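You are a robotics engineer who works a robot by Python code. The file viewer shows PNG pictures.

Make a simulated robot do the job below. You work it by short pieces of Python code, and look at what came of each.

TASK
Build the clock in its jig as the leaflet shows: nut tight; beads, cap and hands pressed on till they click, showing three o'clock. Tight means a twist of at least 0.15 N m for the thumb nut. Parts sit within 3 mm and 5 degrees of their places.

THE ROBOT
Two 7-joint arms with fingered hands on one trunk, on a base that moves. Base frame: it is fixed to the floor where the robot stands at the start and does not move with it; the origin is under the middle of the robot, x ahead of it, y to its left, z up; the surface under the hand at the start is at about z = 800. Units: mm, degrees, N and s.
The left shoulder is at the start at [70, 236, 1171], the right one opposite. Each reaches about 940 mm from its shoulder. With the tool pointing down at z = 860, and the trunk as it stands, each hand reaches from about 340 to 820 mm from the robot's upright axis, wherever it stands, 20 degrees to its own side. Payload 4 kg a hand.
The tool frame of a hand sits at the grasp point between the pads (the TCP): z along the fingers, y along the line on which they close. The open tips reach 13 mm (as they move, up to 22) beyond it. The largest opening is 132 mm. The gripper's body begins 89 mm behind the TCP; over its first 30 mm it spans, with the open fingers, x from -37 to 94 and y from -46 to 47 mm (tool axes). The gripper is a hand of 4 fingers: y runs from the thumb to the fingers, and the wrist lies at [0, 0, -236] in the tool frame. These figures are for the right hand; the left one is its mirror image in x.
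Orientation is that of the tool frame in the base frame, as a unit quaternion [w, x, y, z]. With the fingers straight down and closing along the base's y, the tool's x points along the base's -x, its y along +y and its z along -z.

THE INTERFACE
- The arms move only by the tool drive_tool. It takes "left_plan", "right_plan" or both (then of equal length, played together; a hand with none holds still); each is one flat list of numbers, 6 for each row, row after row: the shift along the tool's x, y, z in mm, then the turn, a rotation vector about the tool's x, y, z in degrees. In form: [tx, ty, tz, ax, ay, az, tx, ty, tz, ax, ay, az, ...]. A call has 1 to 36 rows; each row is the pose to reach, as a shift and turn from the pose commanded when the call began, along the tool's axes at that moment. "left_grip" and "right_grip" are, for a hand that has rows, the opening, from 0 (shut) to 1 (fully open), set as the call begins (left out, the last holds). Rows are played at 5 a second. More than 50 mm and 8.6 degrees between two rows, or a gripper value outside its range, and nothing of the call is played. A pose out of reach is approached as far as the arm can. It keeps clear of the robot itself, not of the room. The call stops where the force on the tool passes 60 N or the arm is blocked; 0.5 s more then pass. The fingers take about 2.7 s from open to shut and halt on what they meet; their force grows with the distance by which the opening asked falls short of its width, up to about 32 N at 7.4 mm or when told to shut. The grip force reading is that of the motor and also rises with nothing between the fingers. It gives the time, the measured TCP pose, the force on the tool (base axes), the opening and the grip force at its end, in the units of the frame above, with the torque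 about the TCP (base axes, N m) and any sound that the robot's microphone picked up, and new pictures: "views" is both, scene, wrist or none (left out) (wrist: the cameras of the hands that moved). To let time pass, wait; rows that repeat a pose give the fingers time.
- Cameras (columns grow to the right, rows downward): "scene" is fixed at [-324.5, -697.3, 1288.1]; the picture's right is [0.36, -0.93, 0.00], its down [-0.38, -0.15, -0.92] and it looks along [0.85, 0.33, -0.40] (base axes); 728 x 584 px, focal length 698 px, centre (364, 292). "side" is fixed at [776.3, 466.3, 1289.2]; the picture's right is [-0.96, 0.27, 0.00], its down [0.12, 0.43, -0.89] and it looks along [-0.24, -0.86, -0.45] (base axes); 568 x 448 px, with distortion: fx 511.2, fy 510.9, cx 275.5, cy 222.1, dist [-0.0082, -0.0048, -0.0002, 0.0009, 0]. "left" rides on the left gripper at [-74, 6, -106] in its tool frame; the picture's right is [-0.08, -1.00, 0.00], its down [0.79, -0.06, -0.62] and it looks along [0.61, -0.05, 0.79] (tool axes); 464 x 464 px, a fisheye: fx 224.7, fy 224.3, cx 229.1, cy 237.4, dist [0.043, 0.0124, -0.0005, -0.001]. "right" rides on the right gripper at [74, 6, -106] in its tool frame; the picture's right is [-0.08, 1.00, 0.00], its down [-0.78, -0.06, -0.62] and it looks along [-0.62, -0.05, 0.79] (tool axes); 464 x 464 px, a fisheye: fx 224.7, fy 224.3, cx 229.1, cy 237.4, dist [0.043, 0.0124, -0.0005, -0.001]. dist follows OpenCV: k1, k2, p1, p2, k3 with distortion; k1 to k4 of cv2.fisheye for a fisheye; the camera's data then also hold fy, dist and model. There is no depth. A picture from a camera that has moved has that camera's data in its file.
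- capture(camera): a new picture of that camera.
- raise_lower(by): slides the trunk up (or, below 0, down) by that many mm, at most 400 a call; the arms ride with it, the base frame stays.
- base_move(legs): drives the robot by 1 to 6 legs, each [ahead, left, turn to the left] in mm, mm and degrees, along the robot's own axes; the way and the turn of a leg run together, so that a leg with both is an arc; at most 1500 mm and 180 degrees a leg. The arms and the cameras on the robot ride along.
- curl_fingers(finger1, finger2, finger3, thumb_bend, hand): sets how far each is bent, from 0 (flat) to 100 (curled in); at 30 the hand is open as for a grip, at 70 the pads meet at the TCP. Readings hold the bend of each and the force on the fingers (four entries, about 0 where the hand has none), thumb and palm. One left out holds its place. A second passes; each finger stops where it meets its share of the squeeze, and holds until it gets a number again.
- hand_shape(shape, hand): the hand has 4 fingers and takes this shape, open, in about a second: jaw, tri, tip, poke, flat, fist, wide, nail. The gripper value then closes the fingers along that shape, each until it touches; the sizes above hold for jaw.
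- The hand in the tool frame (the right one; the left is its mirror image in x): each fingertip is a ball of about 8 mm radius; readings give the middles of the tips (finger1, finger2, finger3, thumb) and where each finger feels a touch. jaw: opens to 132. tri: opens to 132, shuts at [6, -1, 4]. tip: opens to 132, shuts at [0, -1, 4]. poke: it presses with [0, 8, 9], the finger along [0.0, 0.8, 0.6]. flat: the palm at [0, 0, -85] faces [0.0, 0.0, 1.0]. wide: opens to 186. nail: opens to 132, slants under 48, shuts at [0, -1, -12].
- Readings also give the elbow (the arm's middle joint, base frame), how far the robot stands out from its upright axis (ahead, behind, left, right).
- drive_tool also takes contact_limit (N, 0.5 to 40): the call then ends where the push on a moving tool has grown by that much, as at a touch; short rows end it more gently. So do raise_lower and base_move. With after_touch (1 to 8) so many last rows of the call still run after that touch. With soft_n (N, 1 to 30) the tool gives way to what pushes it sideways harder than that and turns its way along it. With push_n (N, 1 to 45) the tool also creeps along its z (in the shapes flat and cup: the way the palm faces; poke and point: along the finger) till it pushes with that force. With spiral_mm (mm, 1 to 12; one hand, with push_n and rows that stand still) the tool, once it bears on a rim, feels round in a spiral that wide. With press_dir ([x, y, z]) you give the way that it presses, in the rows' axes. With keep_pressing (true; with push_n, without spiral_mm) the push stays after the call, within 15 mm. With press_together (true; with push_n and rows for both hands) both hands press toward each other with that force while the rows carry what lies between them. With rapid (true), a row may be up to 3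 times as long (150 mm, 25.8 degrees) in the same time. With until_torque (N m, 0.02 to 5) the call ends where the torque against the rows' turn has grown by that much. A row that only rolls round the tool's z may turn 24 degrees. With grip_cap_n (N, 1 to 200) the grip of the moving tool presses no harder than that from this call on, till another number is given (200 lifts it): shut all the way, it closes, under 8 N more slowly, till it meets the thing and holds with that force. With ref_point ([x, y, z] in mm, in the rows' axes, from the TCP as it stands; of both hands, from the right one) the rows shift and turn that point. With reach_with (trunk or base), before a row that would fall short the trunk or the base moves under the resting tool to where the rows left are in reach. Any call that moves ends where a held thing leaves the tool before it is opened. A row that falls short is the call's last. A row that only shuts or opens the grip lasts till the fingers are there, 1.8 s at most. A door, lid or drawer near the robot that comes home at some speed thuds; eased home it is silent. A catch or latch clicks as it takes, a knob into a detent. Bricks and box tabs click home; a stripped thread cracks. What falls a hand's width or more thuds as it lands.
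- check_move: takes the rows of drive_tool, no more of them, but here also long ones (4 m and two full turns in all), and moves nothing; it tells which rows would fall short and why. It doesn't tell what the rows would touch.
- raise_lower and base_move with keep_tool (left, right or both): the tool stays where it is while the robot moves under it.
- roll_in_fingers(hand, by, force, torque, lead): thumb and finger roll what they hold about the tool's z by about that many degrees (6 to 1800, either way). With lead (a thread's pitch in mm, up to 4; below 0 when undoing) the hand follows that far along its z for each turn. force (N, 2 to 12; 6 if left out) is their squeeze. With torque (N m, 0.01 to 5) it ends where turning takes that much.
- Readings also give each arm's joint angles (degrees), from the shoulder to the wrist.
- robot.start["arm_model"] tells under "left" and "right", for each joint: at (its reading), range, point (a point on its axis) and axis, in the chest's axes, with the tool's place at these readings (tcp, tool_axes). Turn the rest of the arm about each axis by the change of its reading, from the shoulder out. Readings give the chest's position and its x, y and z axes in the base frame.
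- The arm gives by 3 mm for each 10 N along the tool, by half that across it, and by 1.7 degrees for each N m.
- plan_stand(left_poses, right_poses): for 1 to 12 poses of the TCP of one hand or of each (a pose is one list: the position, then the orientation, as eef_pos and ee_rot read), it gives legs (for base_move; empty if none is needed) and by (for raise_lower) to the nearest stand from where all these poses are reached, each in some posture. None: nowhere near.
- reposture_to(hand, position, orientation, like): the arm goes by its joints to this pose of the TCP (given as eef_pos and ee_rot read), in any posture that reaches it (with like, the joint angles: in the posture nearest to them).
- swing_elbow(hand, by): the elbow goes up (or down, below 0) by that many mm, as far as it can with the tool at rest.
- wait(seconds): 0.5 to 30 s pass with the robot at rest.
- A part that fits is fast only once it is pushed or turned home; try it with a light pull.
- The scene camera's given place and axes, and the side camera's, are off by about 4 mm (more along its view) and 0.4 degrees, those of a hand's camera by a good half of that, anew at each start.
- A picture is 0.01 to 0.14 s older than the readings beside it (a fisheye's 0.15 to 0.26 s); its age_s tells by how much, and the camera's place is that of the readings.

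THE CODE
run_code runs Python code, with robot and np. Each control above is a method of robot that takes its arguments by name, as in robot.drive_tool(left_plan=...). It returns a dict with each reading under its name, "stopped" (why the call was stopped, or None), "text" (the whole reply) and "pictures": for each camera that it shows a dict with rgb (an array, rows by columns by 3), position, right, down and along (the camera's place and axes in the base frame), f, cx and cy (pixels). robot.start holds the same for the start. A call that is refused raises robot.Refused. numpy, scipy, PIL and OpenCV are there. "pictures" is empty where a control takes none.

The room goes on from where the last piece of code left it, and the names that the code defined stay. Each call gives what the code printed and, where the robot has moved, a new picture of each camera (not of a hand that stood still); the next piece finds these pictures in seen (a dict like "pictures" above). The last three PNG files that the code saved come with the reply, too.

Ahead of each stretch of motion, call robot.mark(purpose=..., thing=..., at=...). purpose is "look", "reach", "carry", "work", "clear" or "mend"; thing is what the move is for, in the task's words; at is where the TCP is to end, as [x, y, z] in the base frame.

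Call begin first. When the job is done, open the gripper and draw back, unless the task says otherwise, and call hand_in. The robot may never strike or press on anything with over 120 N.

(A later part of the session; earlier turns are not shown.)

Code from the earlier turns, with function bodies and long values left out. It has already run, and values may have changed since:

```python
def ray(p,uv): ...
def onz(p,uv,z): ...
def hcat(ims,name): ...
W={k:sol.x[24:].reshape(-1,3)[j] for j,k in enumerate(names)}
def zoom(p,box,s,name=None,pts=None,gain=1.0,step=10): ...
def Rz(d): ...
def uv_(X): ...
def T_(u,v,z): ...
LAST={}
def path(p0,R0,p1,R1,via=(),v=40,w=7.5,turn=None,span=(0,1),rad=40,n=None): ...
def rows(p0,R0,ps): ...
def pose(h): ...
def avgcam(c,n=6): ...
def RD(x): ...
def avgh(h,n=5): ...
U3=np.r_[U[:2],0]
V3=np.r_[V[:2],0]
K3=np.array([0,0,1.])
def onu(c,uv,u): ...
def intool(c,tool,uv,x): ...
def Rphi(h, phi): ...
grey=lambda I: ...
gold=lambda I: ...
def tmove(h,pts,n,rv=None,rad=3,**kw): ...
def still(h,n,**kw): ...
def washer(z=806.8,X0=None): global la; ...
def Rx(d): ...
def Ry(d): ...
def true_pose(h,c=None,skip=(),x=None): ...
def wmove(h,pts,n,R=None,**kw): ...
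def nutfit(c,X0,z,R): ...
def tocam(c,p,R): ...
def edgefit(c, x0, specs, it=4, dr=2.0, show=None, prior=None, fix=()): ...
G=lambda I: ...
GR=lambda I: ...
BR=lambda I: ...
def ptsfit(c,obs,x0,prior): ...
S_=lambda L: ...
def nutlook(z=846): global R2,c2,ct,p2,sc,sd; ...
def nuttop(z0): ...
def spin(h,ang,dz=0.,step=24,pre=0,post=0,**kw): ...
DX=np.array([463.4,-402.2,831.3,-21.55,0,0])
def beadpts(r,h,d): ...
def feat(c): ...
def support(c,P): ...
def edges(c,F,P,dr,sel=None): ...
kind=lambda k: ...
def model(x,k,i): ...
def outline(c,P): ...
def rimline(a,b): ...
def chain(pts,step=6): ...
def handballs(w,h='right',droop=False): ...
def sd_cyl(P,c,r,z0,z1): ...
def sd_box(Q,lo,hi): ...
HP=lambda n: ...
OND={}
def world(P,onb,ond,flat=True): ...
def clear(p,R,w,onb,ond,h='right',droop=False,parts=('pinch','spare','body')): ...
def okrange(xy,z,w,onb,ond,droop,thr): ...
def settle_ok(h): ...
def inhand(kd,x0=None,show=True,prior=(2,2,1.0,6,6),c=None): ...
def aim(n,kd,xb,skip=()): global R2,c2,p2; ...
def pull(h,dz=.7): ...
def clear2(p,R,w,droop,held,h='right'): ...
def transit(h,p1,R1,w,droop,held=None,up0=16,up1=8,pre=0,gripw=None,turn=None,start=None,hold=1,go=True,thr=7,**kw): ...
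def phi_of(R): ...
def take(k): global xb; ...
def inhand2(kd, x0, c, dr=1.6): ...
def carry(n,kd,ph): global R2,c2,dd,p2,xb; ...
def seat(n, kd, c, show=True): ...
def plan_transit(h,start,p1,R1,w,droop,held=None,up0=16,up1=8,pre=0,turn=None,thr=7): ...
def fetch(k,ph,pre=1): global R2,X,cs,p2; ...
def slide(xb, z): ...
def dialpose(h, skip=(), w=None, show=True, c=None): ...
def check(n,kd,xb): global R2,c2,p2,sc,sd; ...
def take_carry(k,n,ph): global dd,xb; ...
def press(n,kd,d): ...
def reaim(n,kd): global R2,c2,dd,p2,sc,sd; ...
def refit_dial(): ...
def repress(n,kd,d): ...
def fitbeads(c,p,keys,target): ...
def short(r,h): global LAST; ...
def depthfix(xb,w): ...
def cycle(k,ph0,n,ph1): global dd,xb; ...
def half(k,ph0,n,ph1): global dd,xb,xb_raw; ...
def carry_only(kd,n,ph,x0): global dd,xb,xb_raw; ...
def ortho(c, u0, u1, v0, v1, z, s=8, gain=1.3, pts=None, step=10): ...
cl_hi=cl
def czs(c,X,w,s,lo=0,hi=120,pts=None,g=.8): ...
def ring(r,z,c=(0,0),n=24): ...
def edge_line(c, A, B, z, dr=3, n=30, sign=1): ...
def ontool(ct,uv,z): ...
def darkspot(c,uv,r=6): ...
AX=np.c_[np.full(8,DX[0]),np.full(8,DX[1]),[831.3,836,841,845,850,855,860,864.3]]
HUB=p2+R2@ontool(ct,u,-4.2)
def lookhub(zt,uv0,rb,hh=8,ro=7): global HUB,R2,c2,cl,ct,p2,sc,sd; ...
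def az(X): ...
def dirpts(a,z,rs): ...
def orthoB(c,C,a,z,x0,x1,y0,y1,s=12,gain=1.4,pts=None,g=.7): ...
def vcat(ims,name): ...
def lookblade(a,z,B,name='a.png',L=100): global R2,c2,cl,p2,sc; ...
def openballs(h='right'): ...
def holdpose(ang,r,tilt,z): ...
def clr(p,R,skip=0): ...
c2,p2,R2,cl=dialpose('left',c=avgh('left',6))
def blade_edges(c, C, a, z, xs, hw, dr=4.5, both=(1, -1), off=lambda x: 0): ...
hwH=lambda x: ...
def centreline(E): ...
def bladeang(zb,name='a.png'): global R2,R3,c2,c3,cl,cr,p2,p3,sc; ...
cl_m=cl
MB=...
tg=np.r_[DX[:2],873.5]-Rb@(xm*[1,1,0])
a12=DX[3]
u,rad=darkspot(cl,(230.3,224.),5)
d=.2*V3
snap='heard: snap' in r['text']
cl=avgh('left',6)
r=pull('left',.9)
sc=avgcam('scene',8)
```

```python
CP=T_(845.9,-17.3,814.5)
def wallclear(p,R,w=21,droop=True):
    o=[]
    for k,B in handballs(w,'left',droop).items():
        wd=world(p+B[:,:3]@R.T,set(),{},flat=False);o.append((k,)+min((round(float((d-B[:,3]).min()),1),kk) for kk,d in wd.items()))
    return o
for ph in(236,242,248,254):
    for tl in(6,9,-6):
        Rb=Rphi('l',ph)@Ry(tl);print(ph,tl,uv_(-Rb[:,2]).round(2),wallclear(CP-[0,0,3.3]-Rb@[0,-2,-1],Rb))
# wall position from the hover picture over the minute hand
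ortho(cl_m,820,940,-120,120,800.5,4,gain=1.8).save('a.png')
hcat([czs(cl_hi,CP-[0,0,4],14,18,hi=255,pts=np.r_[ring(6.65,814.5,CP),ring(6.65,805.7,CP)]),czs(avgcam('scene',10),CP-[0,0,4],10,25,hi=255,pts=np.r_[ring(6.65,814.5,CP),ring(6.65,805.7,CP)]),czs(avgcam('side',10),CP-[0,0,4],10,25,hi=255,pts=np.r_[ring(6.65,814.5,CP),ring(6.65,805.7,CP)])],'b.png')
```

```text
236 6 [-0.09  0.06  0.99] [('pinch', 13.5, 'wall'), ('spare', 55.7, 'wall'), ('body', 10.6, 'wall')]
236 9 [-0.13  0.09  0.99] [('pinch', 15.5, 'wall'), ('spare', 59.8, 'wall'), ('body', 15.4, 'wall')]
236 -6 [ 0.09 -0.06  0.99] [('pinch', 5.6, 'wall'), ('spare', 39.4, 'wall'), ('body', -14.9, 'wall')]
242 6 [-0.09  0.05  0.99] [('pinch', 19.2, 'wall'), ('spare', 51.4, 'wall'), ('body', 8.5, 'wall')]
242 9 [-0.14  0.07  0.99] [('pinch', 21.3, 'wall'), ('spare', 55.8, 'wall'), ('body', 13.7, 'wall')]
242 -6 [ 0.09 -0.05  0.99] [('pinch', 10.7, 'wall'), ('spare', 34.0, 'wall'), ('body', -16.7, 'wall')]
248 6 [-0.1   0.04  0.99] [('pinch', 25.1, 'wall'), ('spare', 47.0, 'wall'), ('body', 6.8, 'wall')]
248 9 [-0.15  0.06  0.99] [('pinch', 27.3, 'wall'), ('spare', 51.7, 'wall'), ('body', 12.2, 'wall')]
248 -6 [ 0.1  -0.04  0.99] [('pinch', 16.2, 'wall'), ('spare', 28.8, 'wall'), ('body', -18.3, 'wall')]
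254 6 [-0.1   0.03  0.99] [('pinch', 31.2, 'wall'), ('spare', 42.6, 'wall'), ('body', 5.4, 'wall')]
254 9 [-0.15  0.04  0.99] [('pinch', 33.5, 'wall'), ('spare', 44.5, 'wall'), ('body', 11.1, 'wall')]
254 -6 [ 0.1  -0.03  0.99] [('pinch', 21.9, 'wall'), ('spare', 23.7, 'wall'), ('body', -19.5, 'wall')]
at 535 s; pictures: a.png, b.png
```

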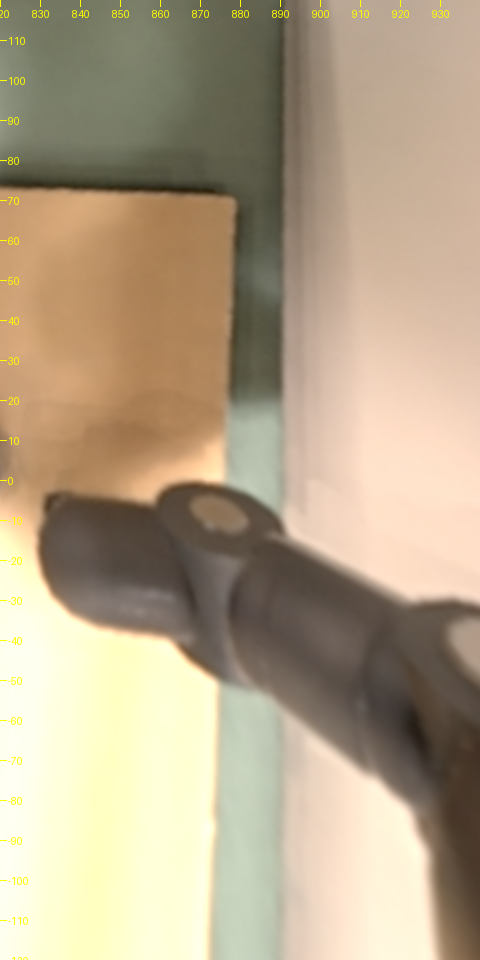

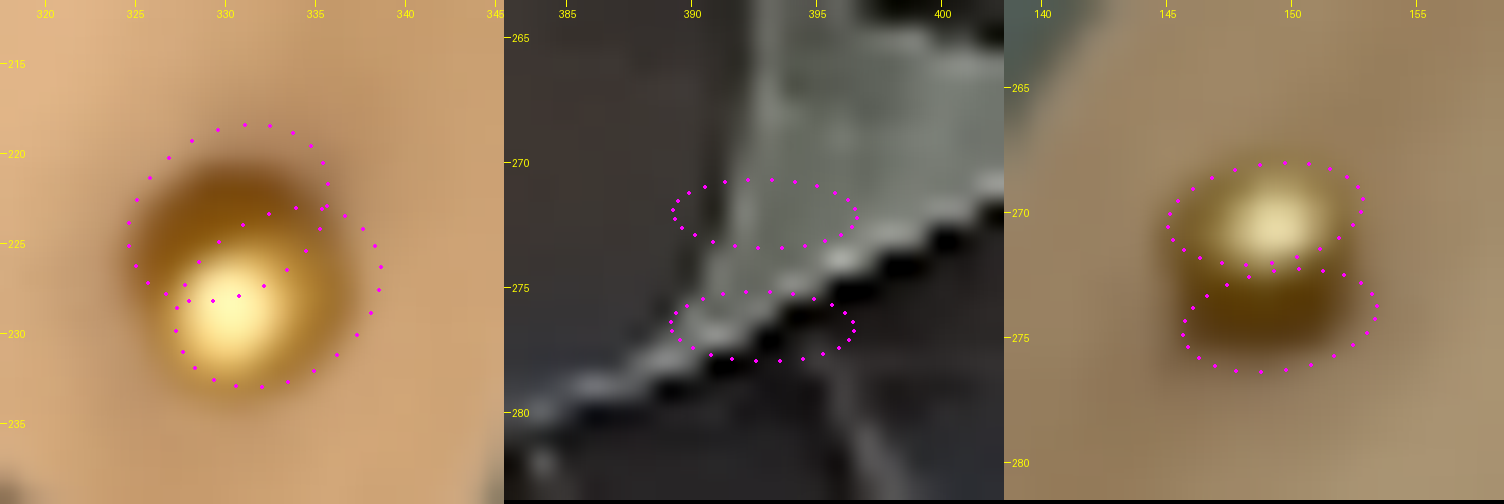

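```python
NP=np.array([-.3,-2.,-1.])   # middle between the nails' lower edges
Rc=Rphi('l',240.)@Ry(9);tg=np.r_[CP[:2]-[.3,.8],831.]-Rc@NP
p0,R0=pose('left');via=[p0+[0,0,34],np.r_[tg[:2],880]];L=34+np.linalg.norm(tg[:2]-p0[:2])+50
sp=(22/L,.83)
ps=path(p0,R0,tg,Rc,via,8,3,turn=239,span=sp,rad=28)
cs_=[clear2(p,R,21,False,None,'left') for p,R in ps if np.linalg.norm(p[:2]-p0[:2])>2];print(sorted(cs_)[:3],min(c for c in cs_ if c[1] in('leaflet',)) if any(c[1]=='leaflet' for c in cs_) else None)
print([ (float(np.linalg.norm(p[:2]-p0[:2]).round(1)),float(p[2].round(1)),round(phi_of(R))) for p,R in ps[:9]])
ps=[(p0,R0)]*2+path(p0,R0,tg,Rc,via,36,8.4,turn=239,span=sp,rad=28);A={'left_plan':rows(p0,R0,ps)};print(len(ps))
t=robot.check_move(**A)['text'] if len(ps)<=36 else 'too long';print(t)
```

```text
[(4.44519144373627, 'leaflet'), (6.10886794899438, 'leaflet'), (9.384552348875328, 'leaflet')] (4.44519144373627, 'leaflet')
[(0.0, 860.5, 0), (0.1, 870.7, 0), (2.6, 879.4, 3), (6.6, 883.8, 8), (11.9, 886.6, 13), (17.7, 888.0, 17), (23.6, 888.6, 22), (29.6, 888.6, 27), (35.6, 888.4, 32)]
35
every row is in reach
left fingertips at the last pose, as now bent (base frame): [[702.0, -359.0, 825.0], [771.0, -330.0, 840.0], [723.0, -399.0, 837.0], [791.0, -314.0, 842.0]]
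at 535 s; pictures: scene, side
```

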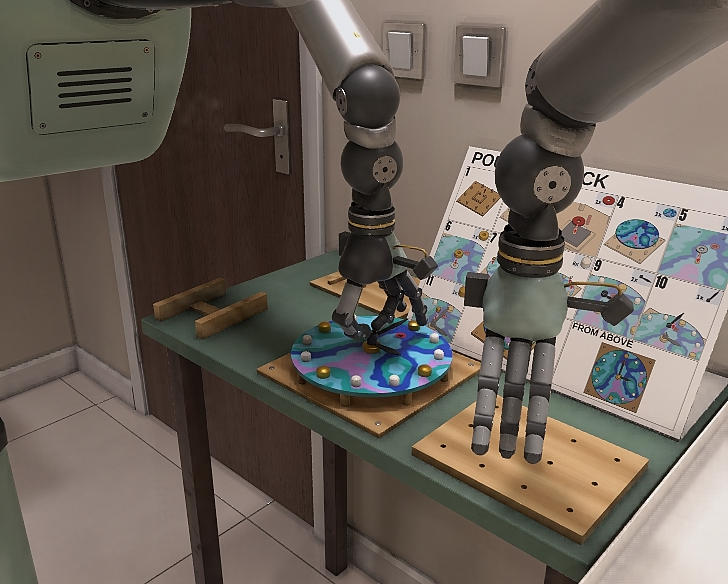

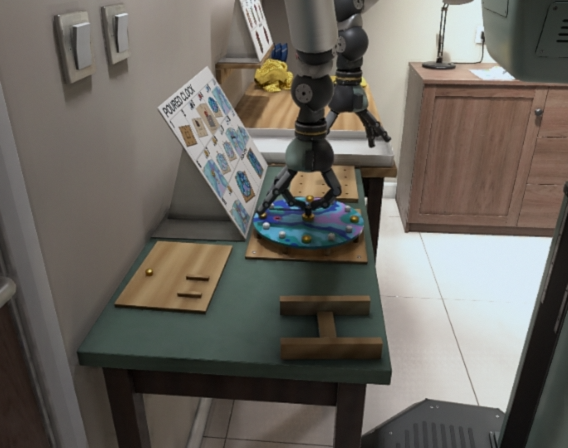

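```python
best=None
for mid in([700,-40],[720,-10],[740,0],[700,-10]):
    via=[p0+[0,0,34],T_(mid[0],mid[1],888),np.r_[tg[:2],876]];P=[p0]+via+[tg];L=sum(np.linalg.norm(a_-b_) for a_,b_ in zip(P,P[1:]))
    sp=(22/L,.85);ps=path(p0,R0,tg,Rc,via,8,3,turn=239,span=sp,rad=40)
    cs_=[clear2(p,R,21,False,None,'left') for p,R in ps if np.linalg.norm(p[:2]-p0[:2])>2];m=min(c for c in cs_ if c[1]!='shaft');print(mid,round(L),m,min(cs_))
    if best is None and m[0]>=12 and min(cs_)[0]>5:best=(via,sp)
via,sp=best
ps=[(p0,R0)]*2+path(p0,R0,tg,Rc,via,36,8.4,turn=239,span=sp,rad=40);A={'left_plan':rows(p0,R0,ps)};t=robot.check_move(**A)['text'];print(len(ps),t)
assert t.startswith('every')
robot.mark(purpose='reach',thing='cap',at=(tg-[0,0,20]).round(1).tolist())
r=short(robot.drive_tool(**A,left_grip=21/132),'left');r=short(robot.wait(seconds=0.5),'left');print(r['left_fingertips'])
cl=avgh('left',8);p,R=pose('left');print(p,tg,phi_of(R),uv_(-R[:,2]));cl_c=cl
sc=avgcam('scene',8);sd=avgcam('side',8);S=np.r_[ring(6.65,814.5,CP),ring(6.65,805.7,CP)]
hcat([czs(cl,CP-[0,0,4],22,14,hi=255,pts=S),czs(cl,CP-[0,0,4],22,14,hi=255),czs(sc,CP,22,14,hi=255,pts=S)],'a.png')
zoom(sc,(280,295,470,410),6,'b.png',gain=1.2)
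```

```text
[700, -40] 431 (13.98370903883449, 'wall') (13.98370903883449, 'wall')
[720, -10] 446 (13.98370903883449, 'wall') (13.98370903883449, 'wall')
[740, 0] 448 (13.98370903883449, 'wall') (13.98370903883449, 'wall')
[700, -10] 455 (13.98370903883449, 'wall') (13.98370903883449, 'wall')
35 every row is in reach
left fingertips at the last pose, as now bent (base frame): [[702.0, -359.0, 825.0], [771.0, -330.0, 840.0], [723.0, -399.0, 837.0], [791.0, -314.0, 842.0]]
  t 543.1 stop None [] [ 781.4 -322.9  829.3] F [0.0, -0.1, -0.1] w 20.0 [0.0, 0.0, 0.1, 0.1, 0.0, 0.0] q [77.2, 20.2, -105.0, 60.9, -58.5, -4.0, 17.5]
  t 543.6 stop None [] [ 781.5 -323.2  829.7] F [-0.5, 0.1, -0.1] w 20.0 [0.0, 0.0, 0.1, 0.1, 0.0, 0.1] q [77.3, 20.2, -105.0, 60.9, -58.5, -4.0, 17.5]
[[-22.9, 102.2, -12.5], [-0.3, 19.6, -10.1], [23.4, 102.9, -12.5], [-0.1, -20.0, -11.3]]
[ 782.25 -324.95  829.56] [ 781.08 -323.82  830.06] 239.72163195996455 [-0.13  0.08  0.99]
at 544 s; pictures: scene, left, side, a.png, b.png
```

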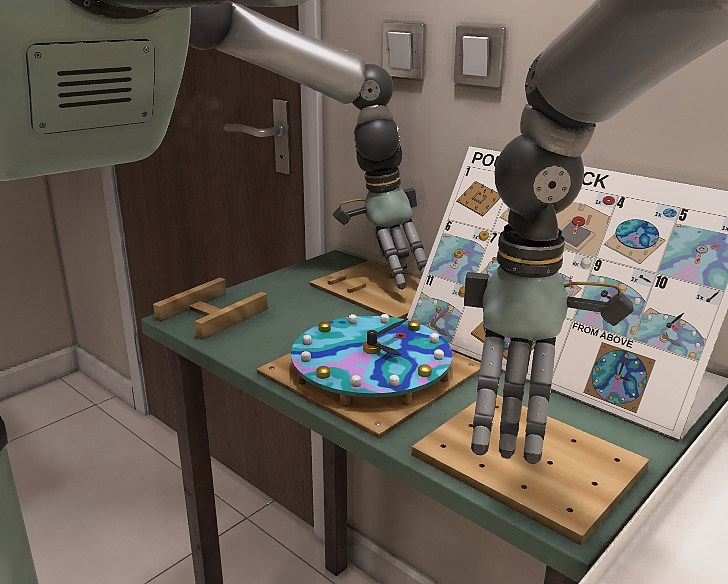

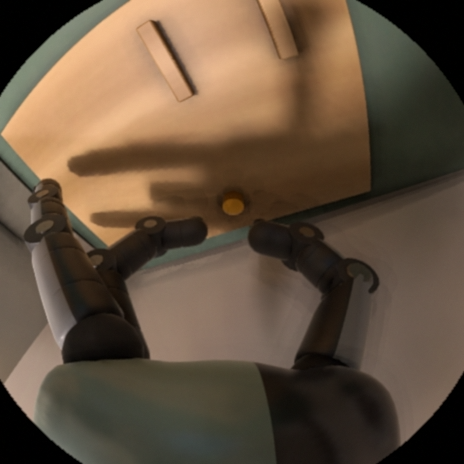

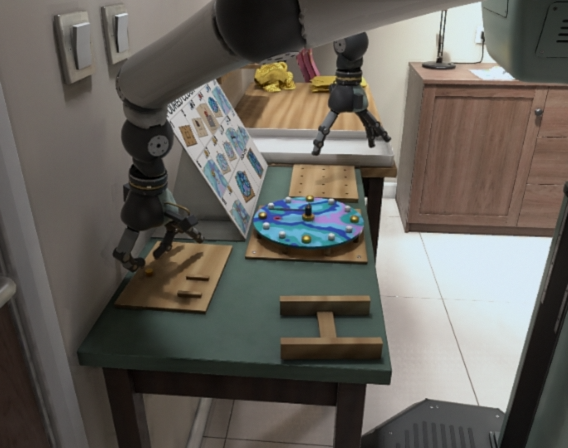

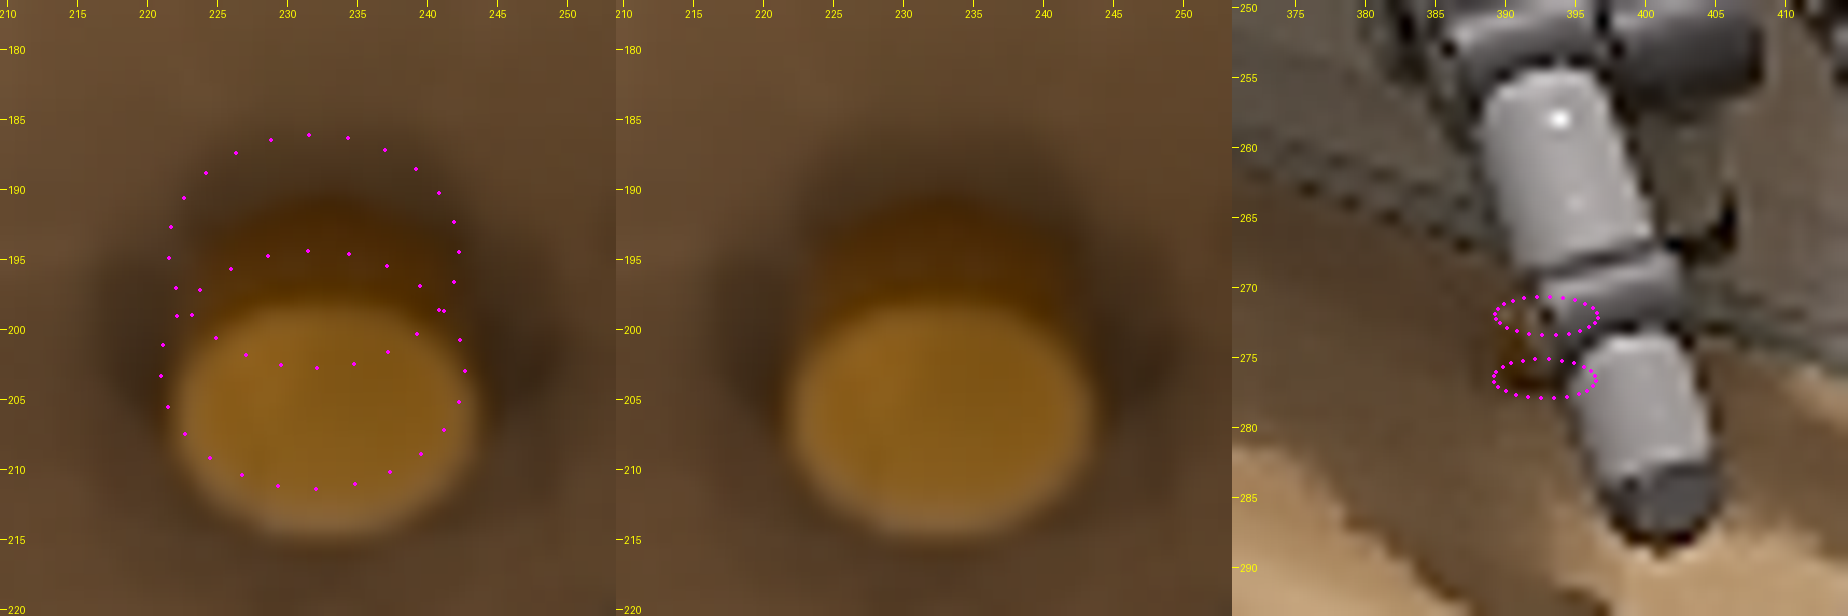

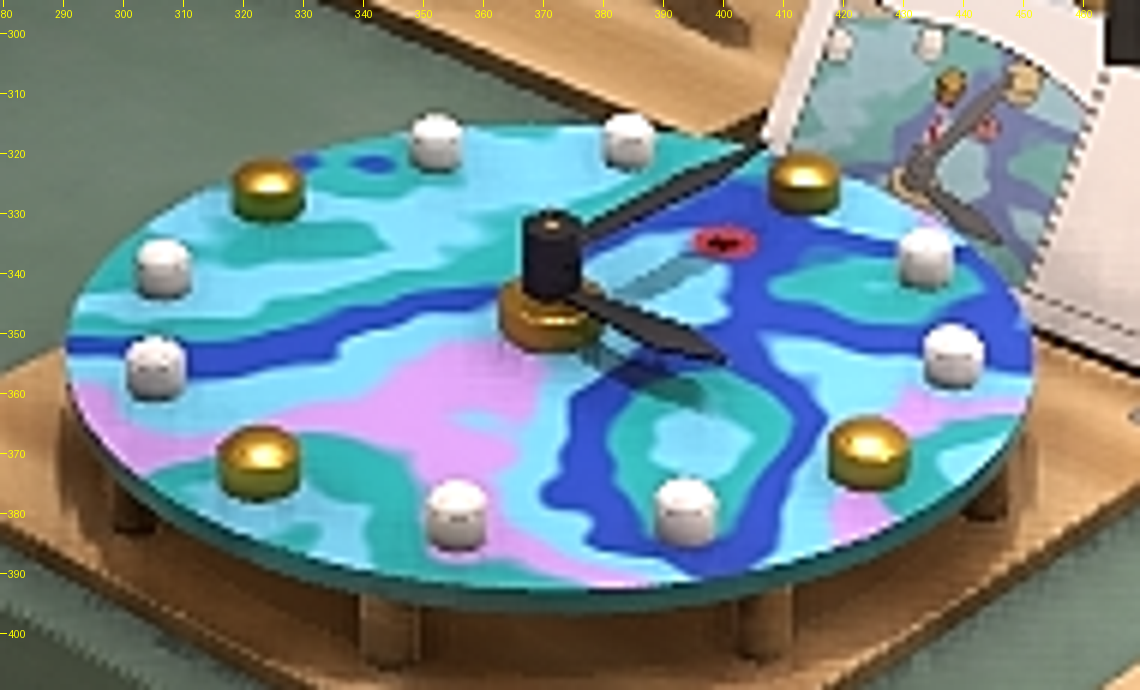

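```python
def trayedges(c):
    return dict(left=edge_line(c,(724.5,65),(722.5,-20),805.7,5,16,1),right=edge_line(c,(876,65),(875.,25),805.7,5,12,-1),top=edge_line(c,(790,73.5),(870,71),805.7,5,16,-1),bot=edge_line(c,(730,-132),(790,-134),805.7,5,12,1))
for nm,c in(('hi',cl_hi),('m',cl_m),('cap',cl_c)):
    print(nm,{k:np.nanmedian(v,0).round(2).tolist() for k,v in trayedges(c).items()})
hcat([ortho(cl_c,700,900,-150,90,805.7,4,gain=1.4),ortho(cl_hi,700,900,-150,90,805.7,4,gain=1.1)],'a.png')
print(uv_(onz(cl_c,(232.7,206.6),813.6)),uv_(onz(cl_hi,(331.6,228.6),813.6)),uv_(onz(sd,(149.0,270.2),813.6)))
```

```text
hi {'left': [723.44, 22.5], 'right': [874.49, 45.03], 'top': [829.99, 72.02], 'bot': [759.9, -136.1]}
m {'left': [723.74, 22.49], 'right': [874.92, 45.01], 'top': [830.03, 73.24], 'bot': [759.92, -135.27]}
cap {'left': [720.56, 19.73], 'right': [878.73, 44.92], 'top': [830.07, 74.35], 'bot': [759.92, -134.49]}
[849.25 -18.29 813.6 ] [844.92 -18.61 813.6 ] [846.21 -18.16 813.6 ]
at 544 s; pictures: a.png
```

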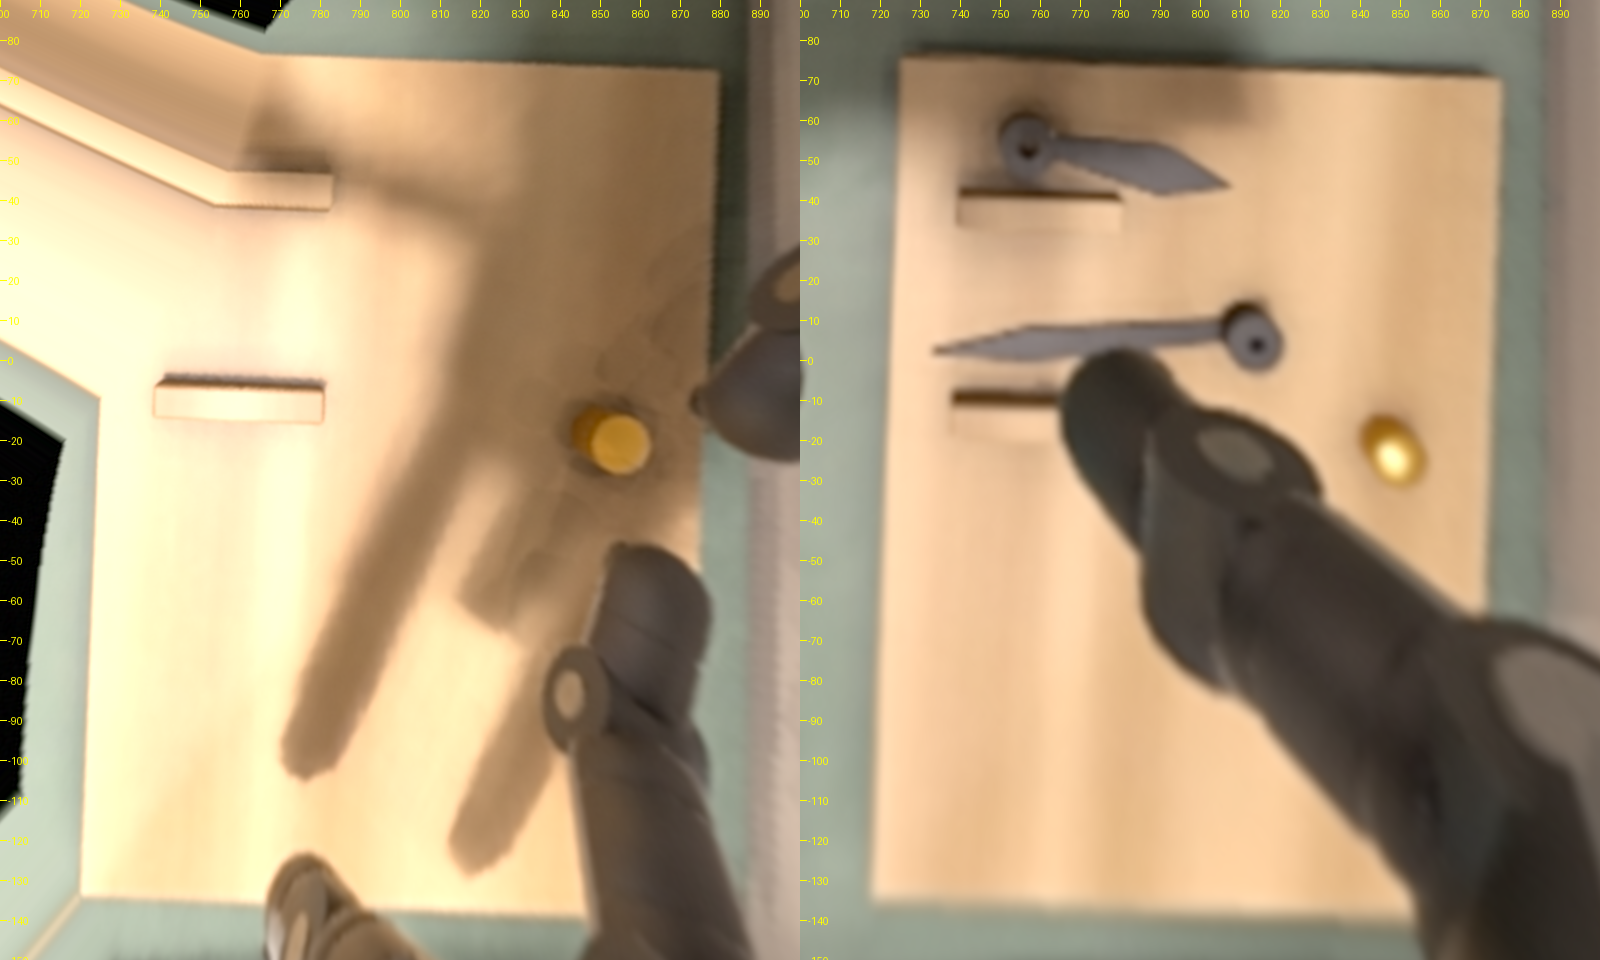

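```python
p,R=pose('left');dz=828.8-p[2];Xc=onz(cl_c,(232.7,206.6),813.6-dz)
goal=Xc-[0,0,2.3]-R@np.array([.1,-1.9,-1.]);d=goal-p;print(uv_(d),R.T@d)
r=wmove('left',[d*[1,1,.3],d],5,R=R,contact_limit=3)
assert not r['stopped']
r=still('left',2,grip=0,grip_cap_n=9)
if r['left_finger forces'][1]<4:r=short(robot.wait(seconds=0.5),'left');print(r['left_fingertips'],r['left_touch'])
cl=avgh('left',8);p,R=pose('left');print(p)
print({k:np.nanmedian(v,0).round(2).tolist() for k,v in trayedges(cl).items()})
hcat([czs(cl,p+R@[0,-2,-2],30,12,hi=160),ortho(cl,700,900,-150,90,805.7,3,gain=1.4)],'a.png')
```

```text
[  0.97   1.05 -18.5 ] [-2.6  -1.45 18.31]
t 544.9 stopped None ["left joints allow a turn about the tool's z of: [210.0, -330.0]"]
  left [ 782.  -324.1  811.1] psi 308.5 z [0.095, -0.123, -0.988] F [-0.5, 0.1, -0.2] M [0.0, 0.0, 0.02] w 20.0 gf 0.1 ff [0.0, 0.0, 0.0, 0.0, 0.0, 0.0]
   tips [[-22.9, 102.2, -12.5], [-0.3, 19.6, -10.1], [23.4, 102.9, -12.5], [-0.1, -20.0, -11.3]] None
t 546.6 stopped None ["left joints allow a turn about the tool's z of: [210.0, -330.0]"]
  left [ 782.2 -323.5  812.5] psi 308.7 z [0.092, -0.126, -0.988] F [-0.8, -1.2, 2.3] M [-0.11, 0.19, -0.01] w 6.3 gf 9.2 ff [2.2, 7.4, 0.0, 0.1, 7.2, 0.0]
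   tips [[-22.9, 94.8, -5.2], [0.0, 8.5, -10.9], [23.0, 91.6, -2.8], [-0.3, -15.3, -11.2]] [[-23.5, 94.3, 1.4], [-1.5, 4.2, -4.5], None, [-0.9, -8.9, -3.2]]
[ 781.86 -325.2   811.26]
{'left': [724.15, 16.88], 'right': [876.93, 44.96], 'top': [830.02, 73.05], 'bot': [759.89, -136.37]}
at 547 s; pictures: scene, left, side, a.png
```

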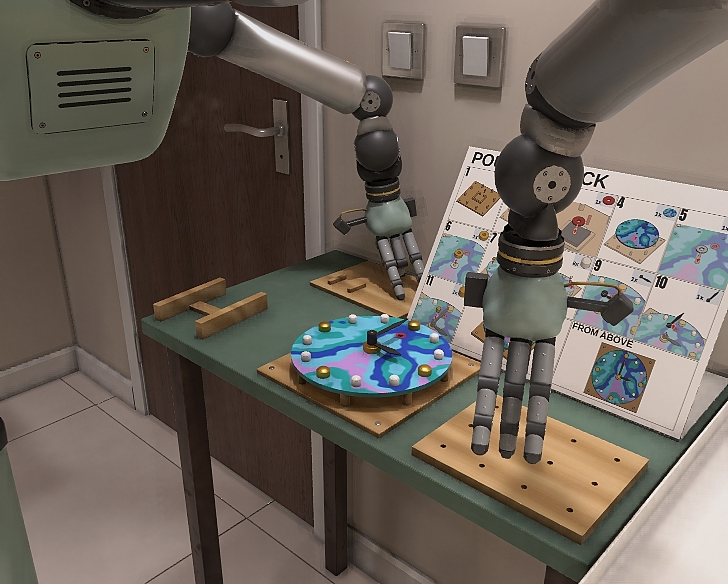

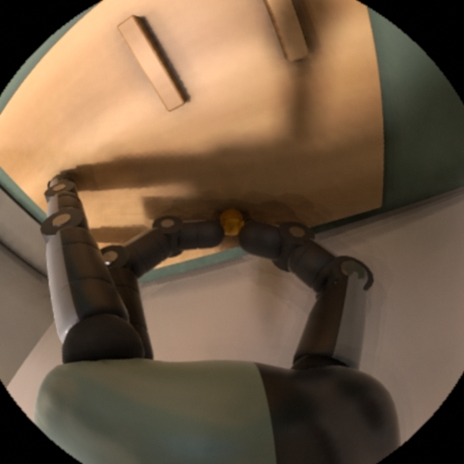

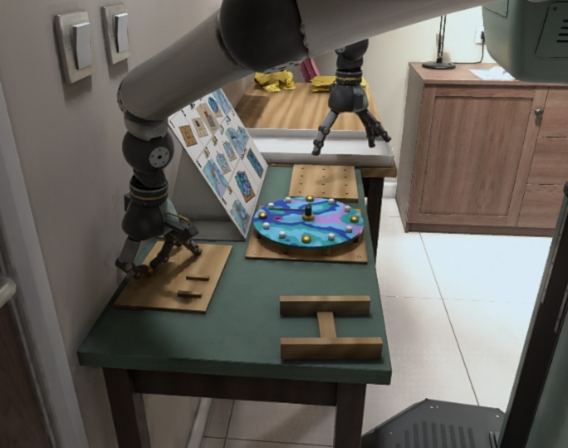

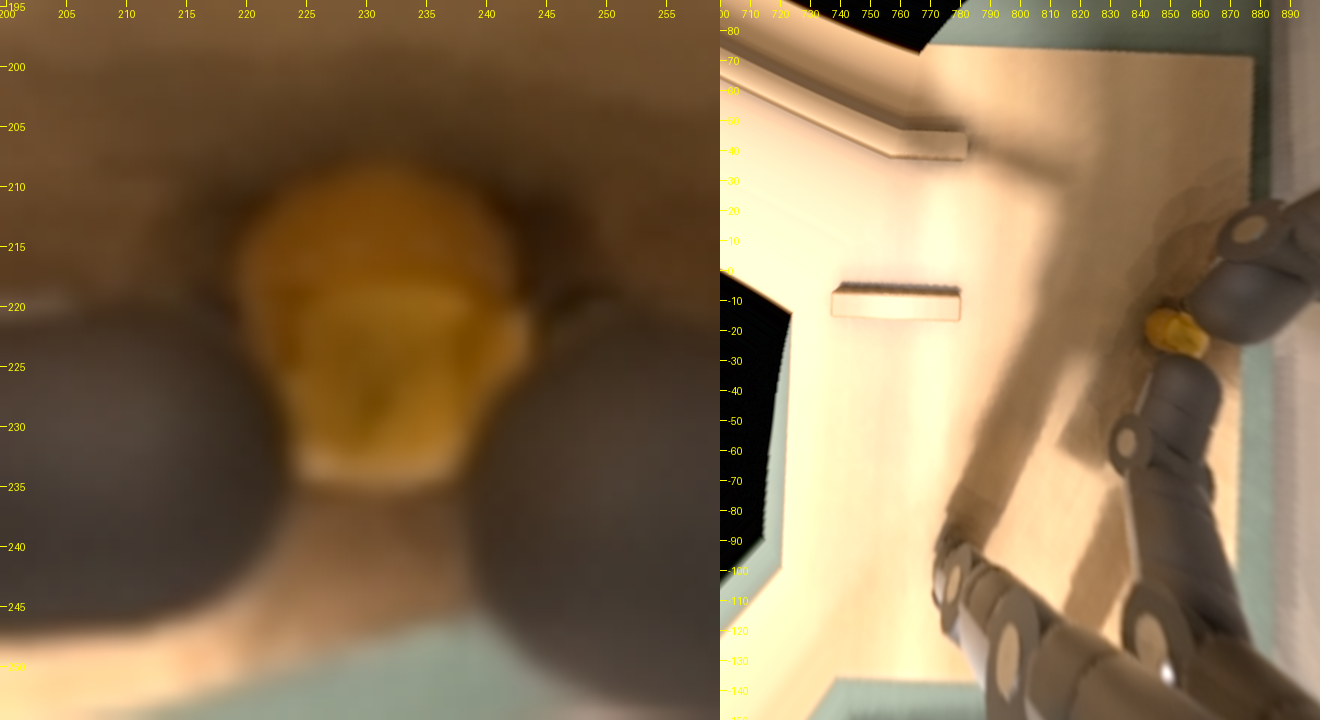

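```python
cl_g=cl;p0,R0=pose('left');ct=tocam(cl,p0,R0)
up_t=R0.T@K3;print('up in tool',up_t)
def capcentre(ct,uv,h):   # top centre on the level plane h above the TCP
    d=ray(ct,uv);o=ct['position'];return o+d*(h-o@up_t)/(d@up_t)
xc=capcentre(ct,(231.1,226.9),3.0);print(xc)
Rb=Rz(180-phi_of(R0))@R0;tg=np.r_[DX[:2],879.]-Rb@xc
held=np.array([[*(xc-up_t*4),7.]])
via=[np.r_[p0[:2],872],T_(700,-50,892),np.r_[tg[:2],890]];P=[p0]+via+[tg];L=sum(np.linalg.norm(a_-b_) for a_,b_ in zip(P,P[1:]));sp=(75/L,.9)
ps=path(p0,R0,tg,Rb,via,8,3,span=sp,rad=40)
cs_=[clear2(p,R,14,True,held,'left') for p,R in ps[4:]];print(sorted(cs_)[:3],min(c for c in cs_ if c[1]!='shaft'))
ps=path(p0,R0,tg,Rb,via,30,7.5,span=sp,rad=40);A={'left_plan':rows(p0,R0,ps)};t=robot.check_move(**A)['text'];print(len(ps),t)
assert t.startswith('every') and min(c for c in cs_ if c[1]!='shaft')[0]>7 and min(cs_)[0]>2
robot.mark(purpose='carry',thing='cap',at=np.r_[tg[:2],865.].round(1).tolist())
r=short(robot.drive_tool(**A),'left');r=short(robot.wait(seconds=0.5),'left');print(r['left_fingertips'],r['left_touch'])
def lookcap(uv,h=3.0):
    global c2,p2,R2,cl,sc,sd,ct,CT
    c2,p2,R2,cl=dialpose('left',c=avgh('left',8));print(p2,pose('left')[0],LAST['left_eef_pos'],phi_of(R2))
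    sc=avgcam('scene',12);sd=avgcam('side',12);ct=tocam(c2,p2,R2)
    x=capcentre(ct,uv,h);CT=p2+R2@x;print('cap top',x,CT,'to shaft uv',uv_(DX[:3]-CT))
    S=np.r_[ring(6.65,CT[2],CT),ring(6.65,CT[2]-7.9,CT)];C=np.r_[DX[:2],CT[2]-10];S2=np.r_[AX,ring(7,859.5,DX)]
    hcat([czs(c2,CT-[0,0,10],28,12,hi=200,g=.6,pts=np.r_[S2,S]),czs(sc,C,20,17,hi=255,g=.8,pts=np.r_[S2,S]),czs(sd,C,14,20,hi=200,g=.8,pts=np.r_[AX,S])],'d.png')
    hcat([czs(c2,CT-[0,0,10],28,12,hi=200,g=.6),czs(sc,C,20,17,hi=255,g=.8),czs(sd,C,14,20,hi=200,g=.8)],'e.png')
lookcap((231.1,226.9))
```

```text
up in tool [ 0.16  0.01 -0.99]
[ 0.65 -2.43 -2.96]
[(3.5, 'shaft'), (6.137999799250906, 'shaft'), (11.255267220880114, 'shaft')] (13.162278894558995, 'wall')
16 every row is in reach
left fingertips at the last pose, as now bent (base frame): [[382.0, -345.0, 876.0], [453.0, -396.0, 885.0], [369.0, -389.0, 881.0], [476.0, -404.0, 886.0]]
  t 550.2 stop None [] [ 462.  -398.9  874.2] F [0.7, -1.2, 0.2] w 4.9 [0.0, 7.5, 0.0, 0.0, 7.4, 0.0] q [80.4, 8.3, -106.0, 101.1, -65.8, -13.7, 6.7]
  t 550.8 stop None [] [ 461.9 -399.4  874.5] F [-0.2, 0.2, -1.1] w 4.6 [0.1, 7.4, 0.1, 0.0, 7.4, 0.1] q [80.4, 8.3, -106.0, 101.1, -65.8, -13.7, 6.7]
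[[-23.5, 77.1, 3.1], [0.0, 8.5, -10.9], [22.5, 77.1, 4.4], [-0.3, -15.3, -11.2]] [None, [-0.5, 4.3, -3.3], None, [-0.4, -9.2, -2.5]]
  dialpose [-1.28  1.04 -1.34 -0.01  0.08  0.7 ] {} {3: [-0.1, 0.0], 6: [-0.4, -0.4], 9: [-0.2, -0.1], 12: [-0.1, -0.2], 11: [0.2, 0.3], 10: [-0.1, -0.2], 8: [0.1, 0.1], 7: [0.5, 0.3], 5: [-0.1, -0.0]}
[ 461.96 -399.35  874.3 ] [ 463.24 -400.39  875.64] [461.9, -399.4, 874.5] 181.01350407633947
cap top [ 0.65 -2.43 -2.96] [ 464.2  -400.38  877.3 ] to shaft uv [ -0.31  -1.6  -46.  ]
at 551 s; pictures: scene, left, side, d.png, e.png
```

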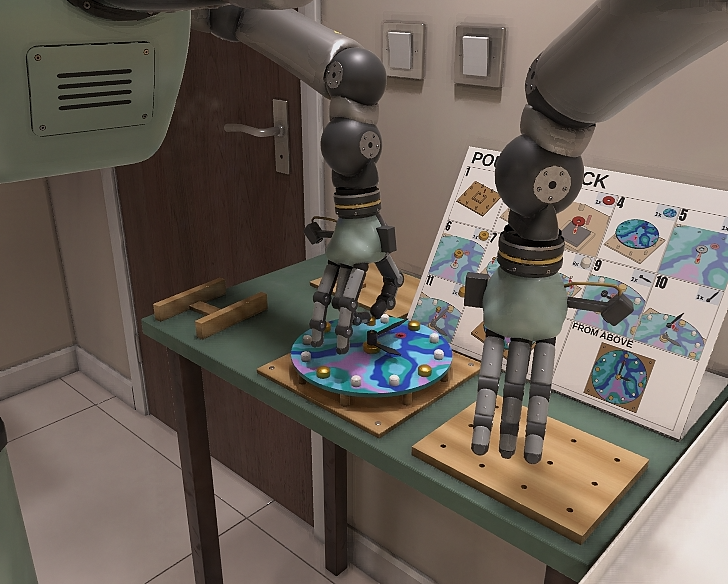

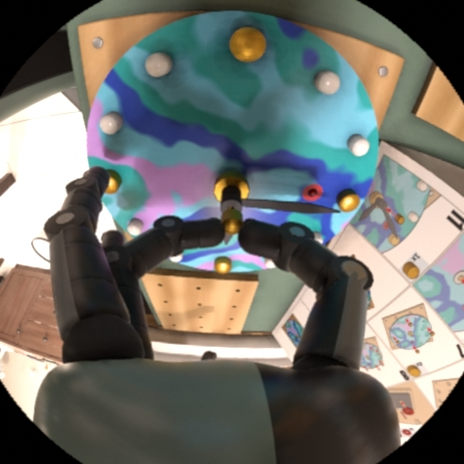

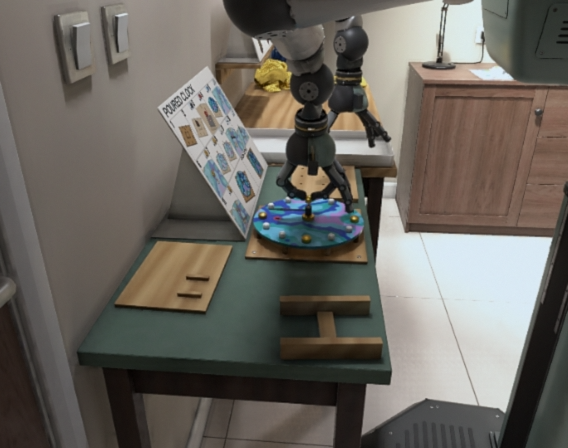

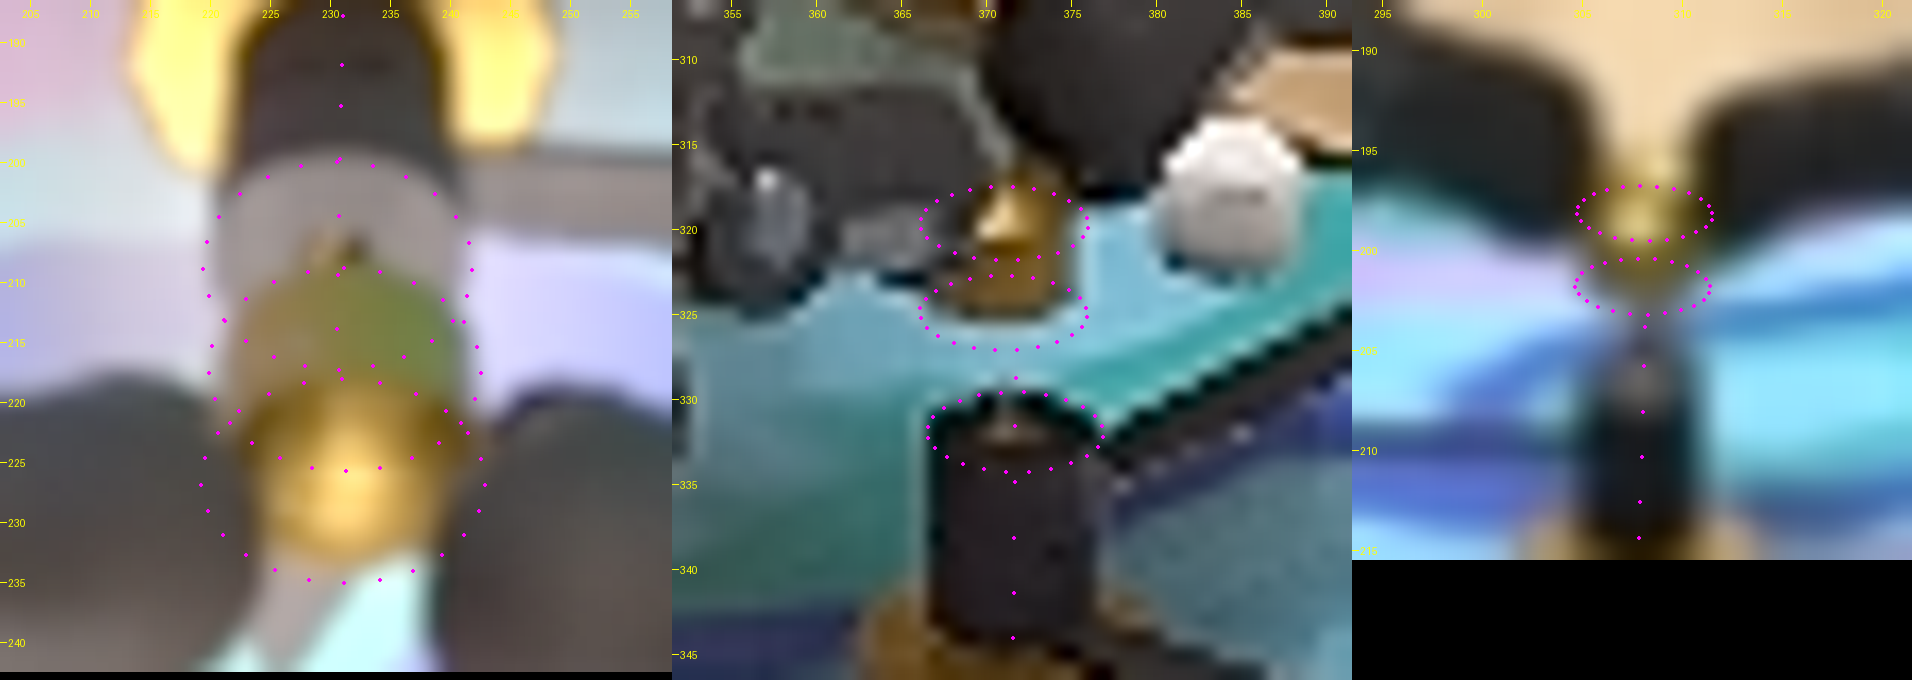

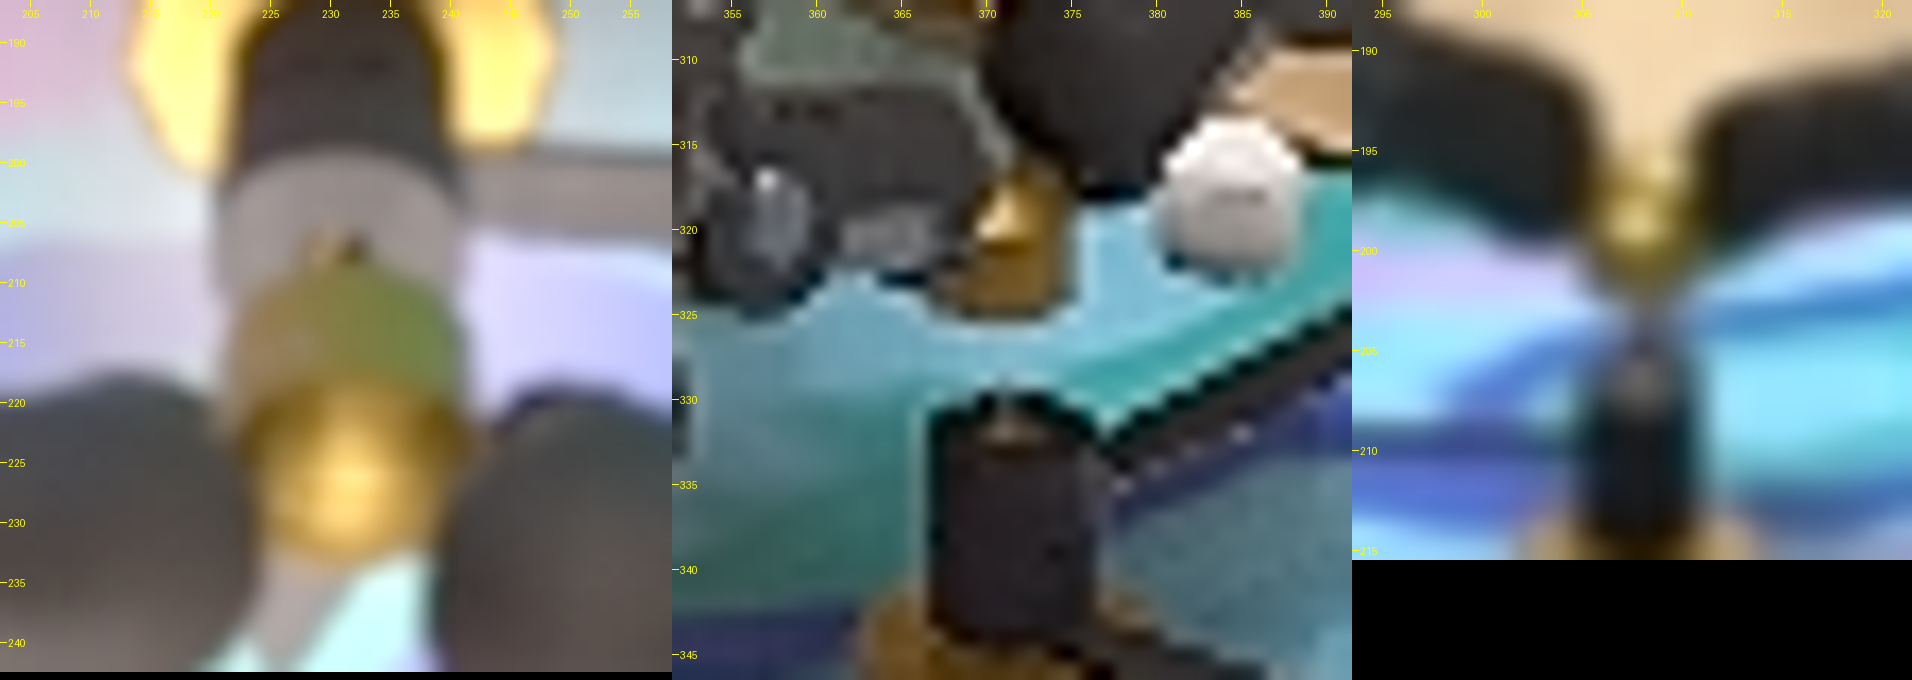

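```python
d=-.45*U3-2.2*V3-4.2*K3
r=wmove('left',[d*[1,1,.4],d],3,R=R2,rad=1,contact_limit=2);r=short(robot.wait(seconds=0.5),'left')
lookcap((231.1,226.2),4.)
```

```text
t 551.8 stopped None ["left joints allow a turn about the tool's z of: [200.0, -170.0]"]
  left [ 461.  -401.3  869.4] psi 249.0 z [-0.057, -0.139, -0.989] F [0.0, 0.6, 0.6] M [0.02, -0.01, 0.02] w 4.6 gf 9.1 ff [0.0, 7.6, 0.0, 0.1, 7.3, 0.1]
   tips [[-23.5, 77.1, 3.1], [0.0, 8.5, -10.9], [22.5, 77.1, 4.4], [-0.3, -15.3, -11.2]] [None, [-1.1, 3.7, -3.3], None, [-1.6, -9.2, -2.1]]
  t 552.3 stop None [] [ 460.9 -401.3  869.4] F [0.1, 0.3, 0.2] w 4.6 [0.0, 7.4, 0.0, 0.1, 7.4, 0.0] q [79.9, 7.8, -106.3, 100.3, -65.4, -14.0, 6.4]
  dialpose [ 0.45  0.11 -1.22 -0.03  0.06  0.84] {} {3: [-0.1, 0.1], 6: [-0.5, -0.3], 9: [-0.1, -0.1], 12: [-0.1, -0.2], 11: [0.2, 0.3], 10: [-0.1, -0.2], 8: [0.0, 0.1], 7: [0.5, 0.2], 5: [-0.0, -0.4]}
[ 460.53 -401.8   869.45] [ 460.08 -401.91  870.67] [460.9, -401.3, 869.4] 181.02331482907465
cap top [-0.7  -2.31 -4.18] [ 463.18 -401.37  873.46] to shaft uv [  0.28  -0.31 -42.16]
at 552 s; pictures: scene, left, side, d.png, e.png
```

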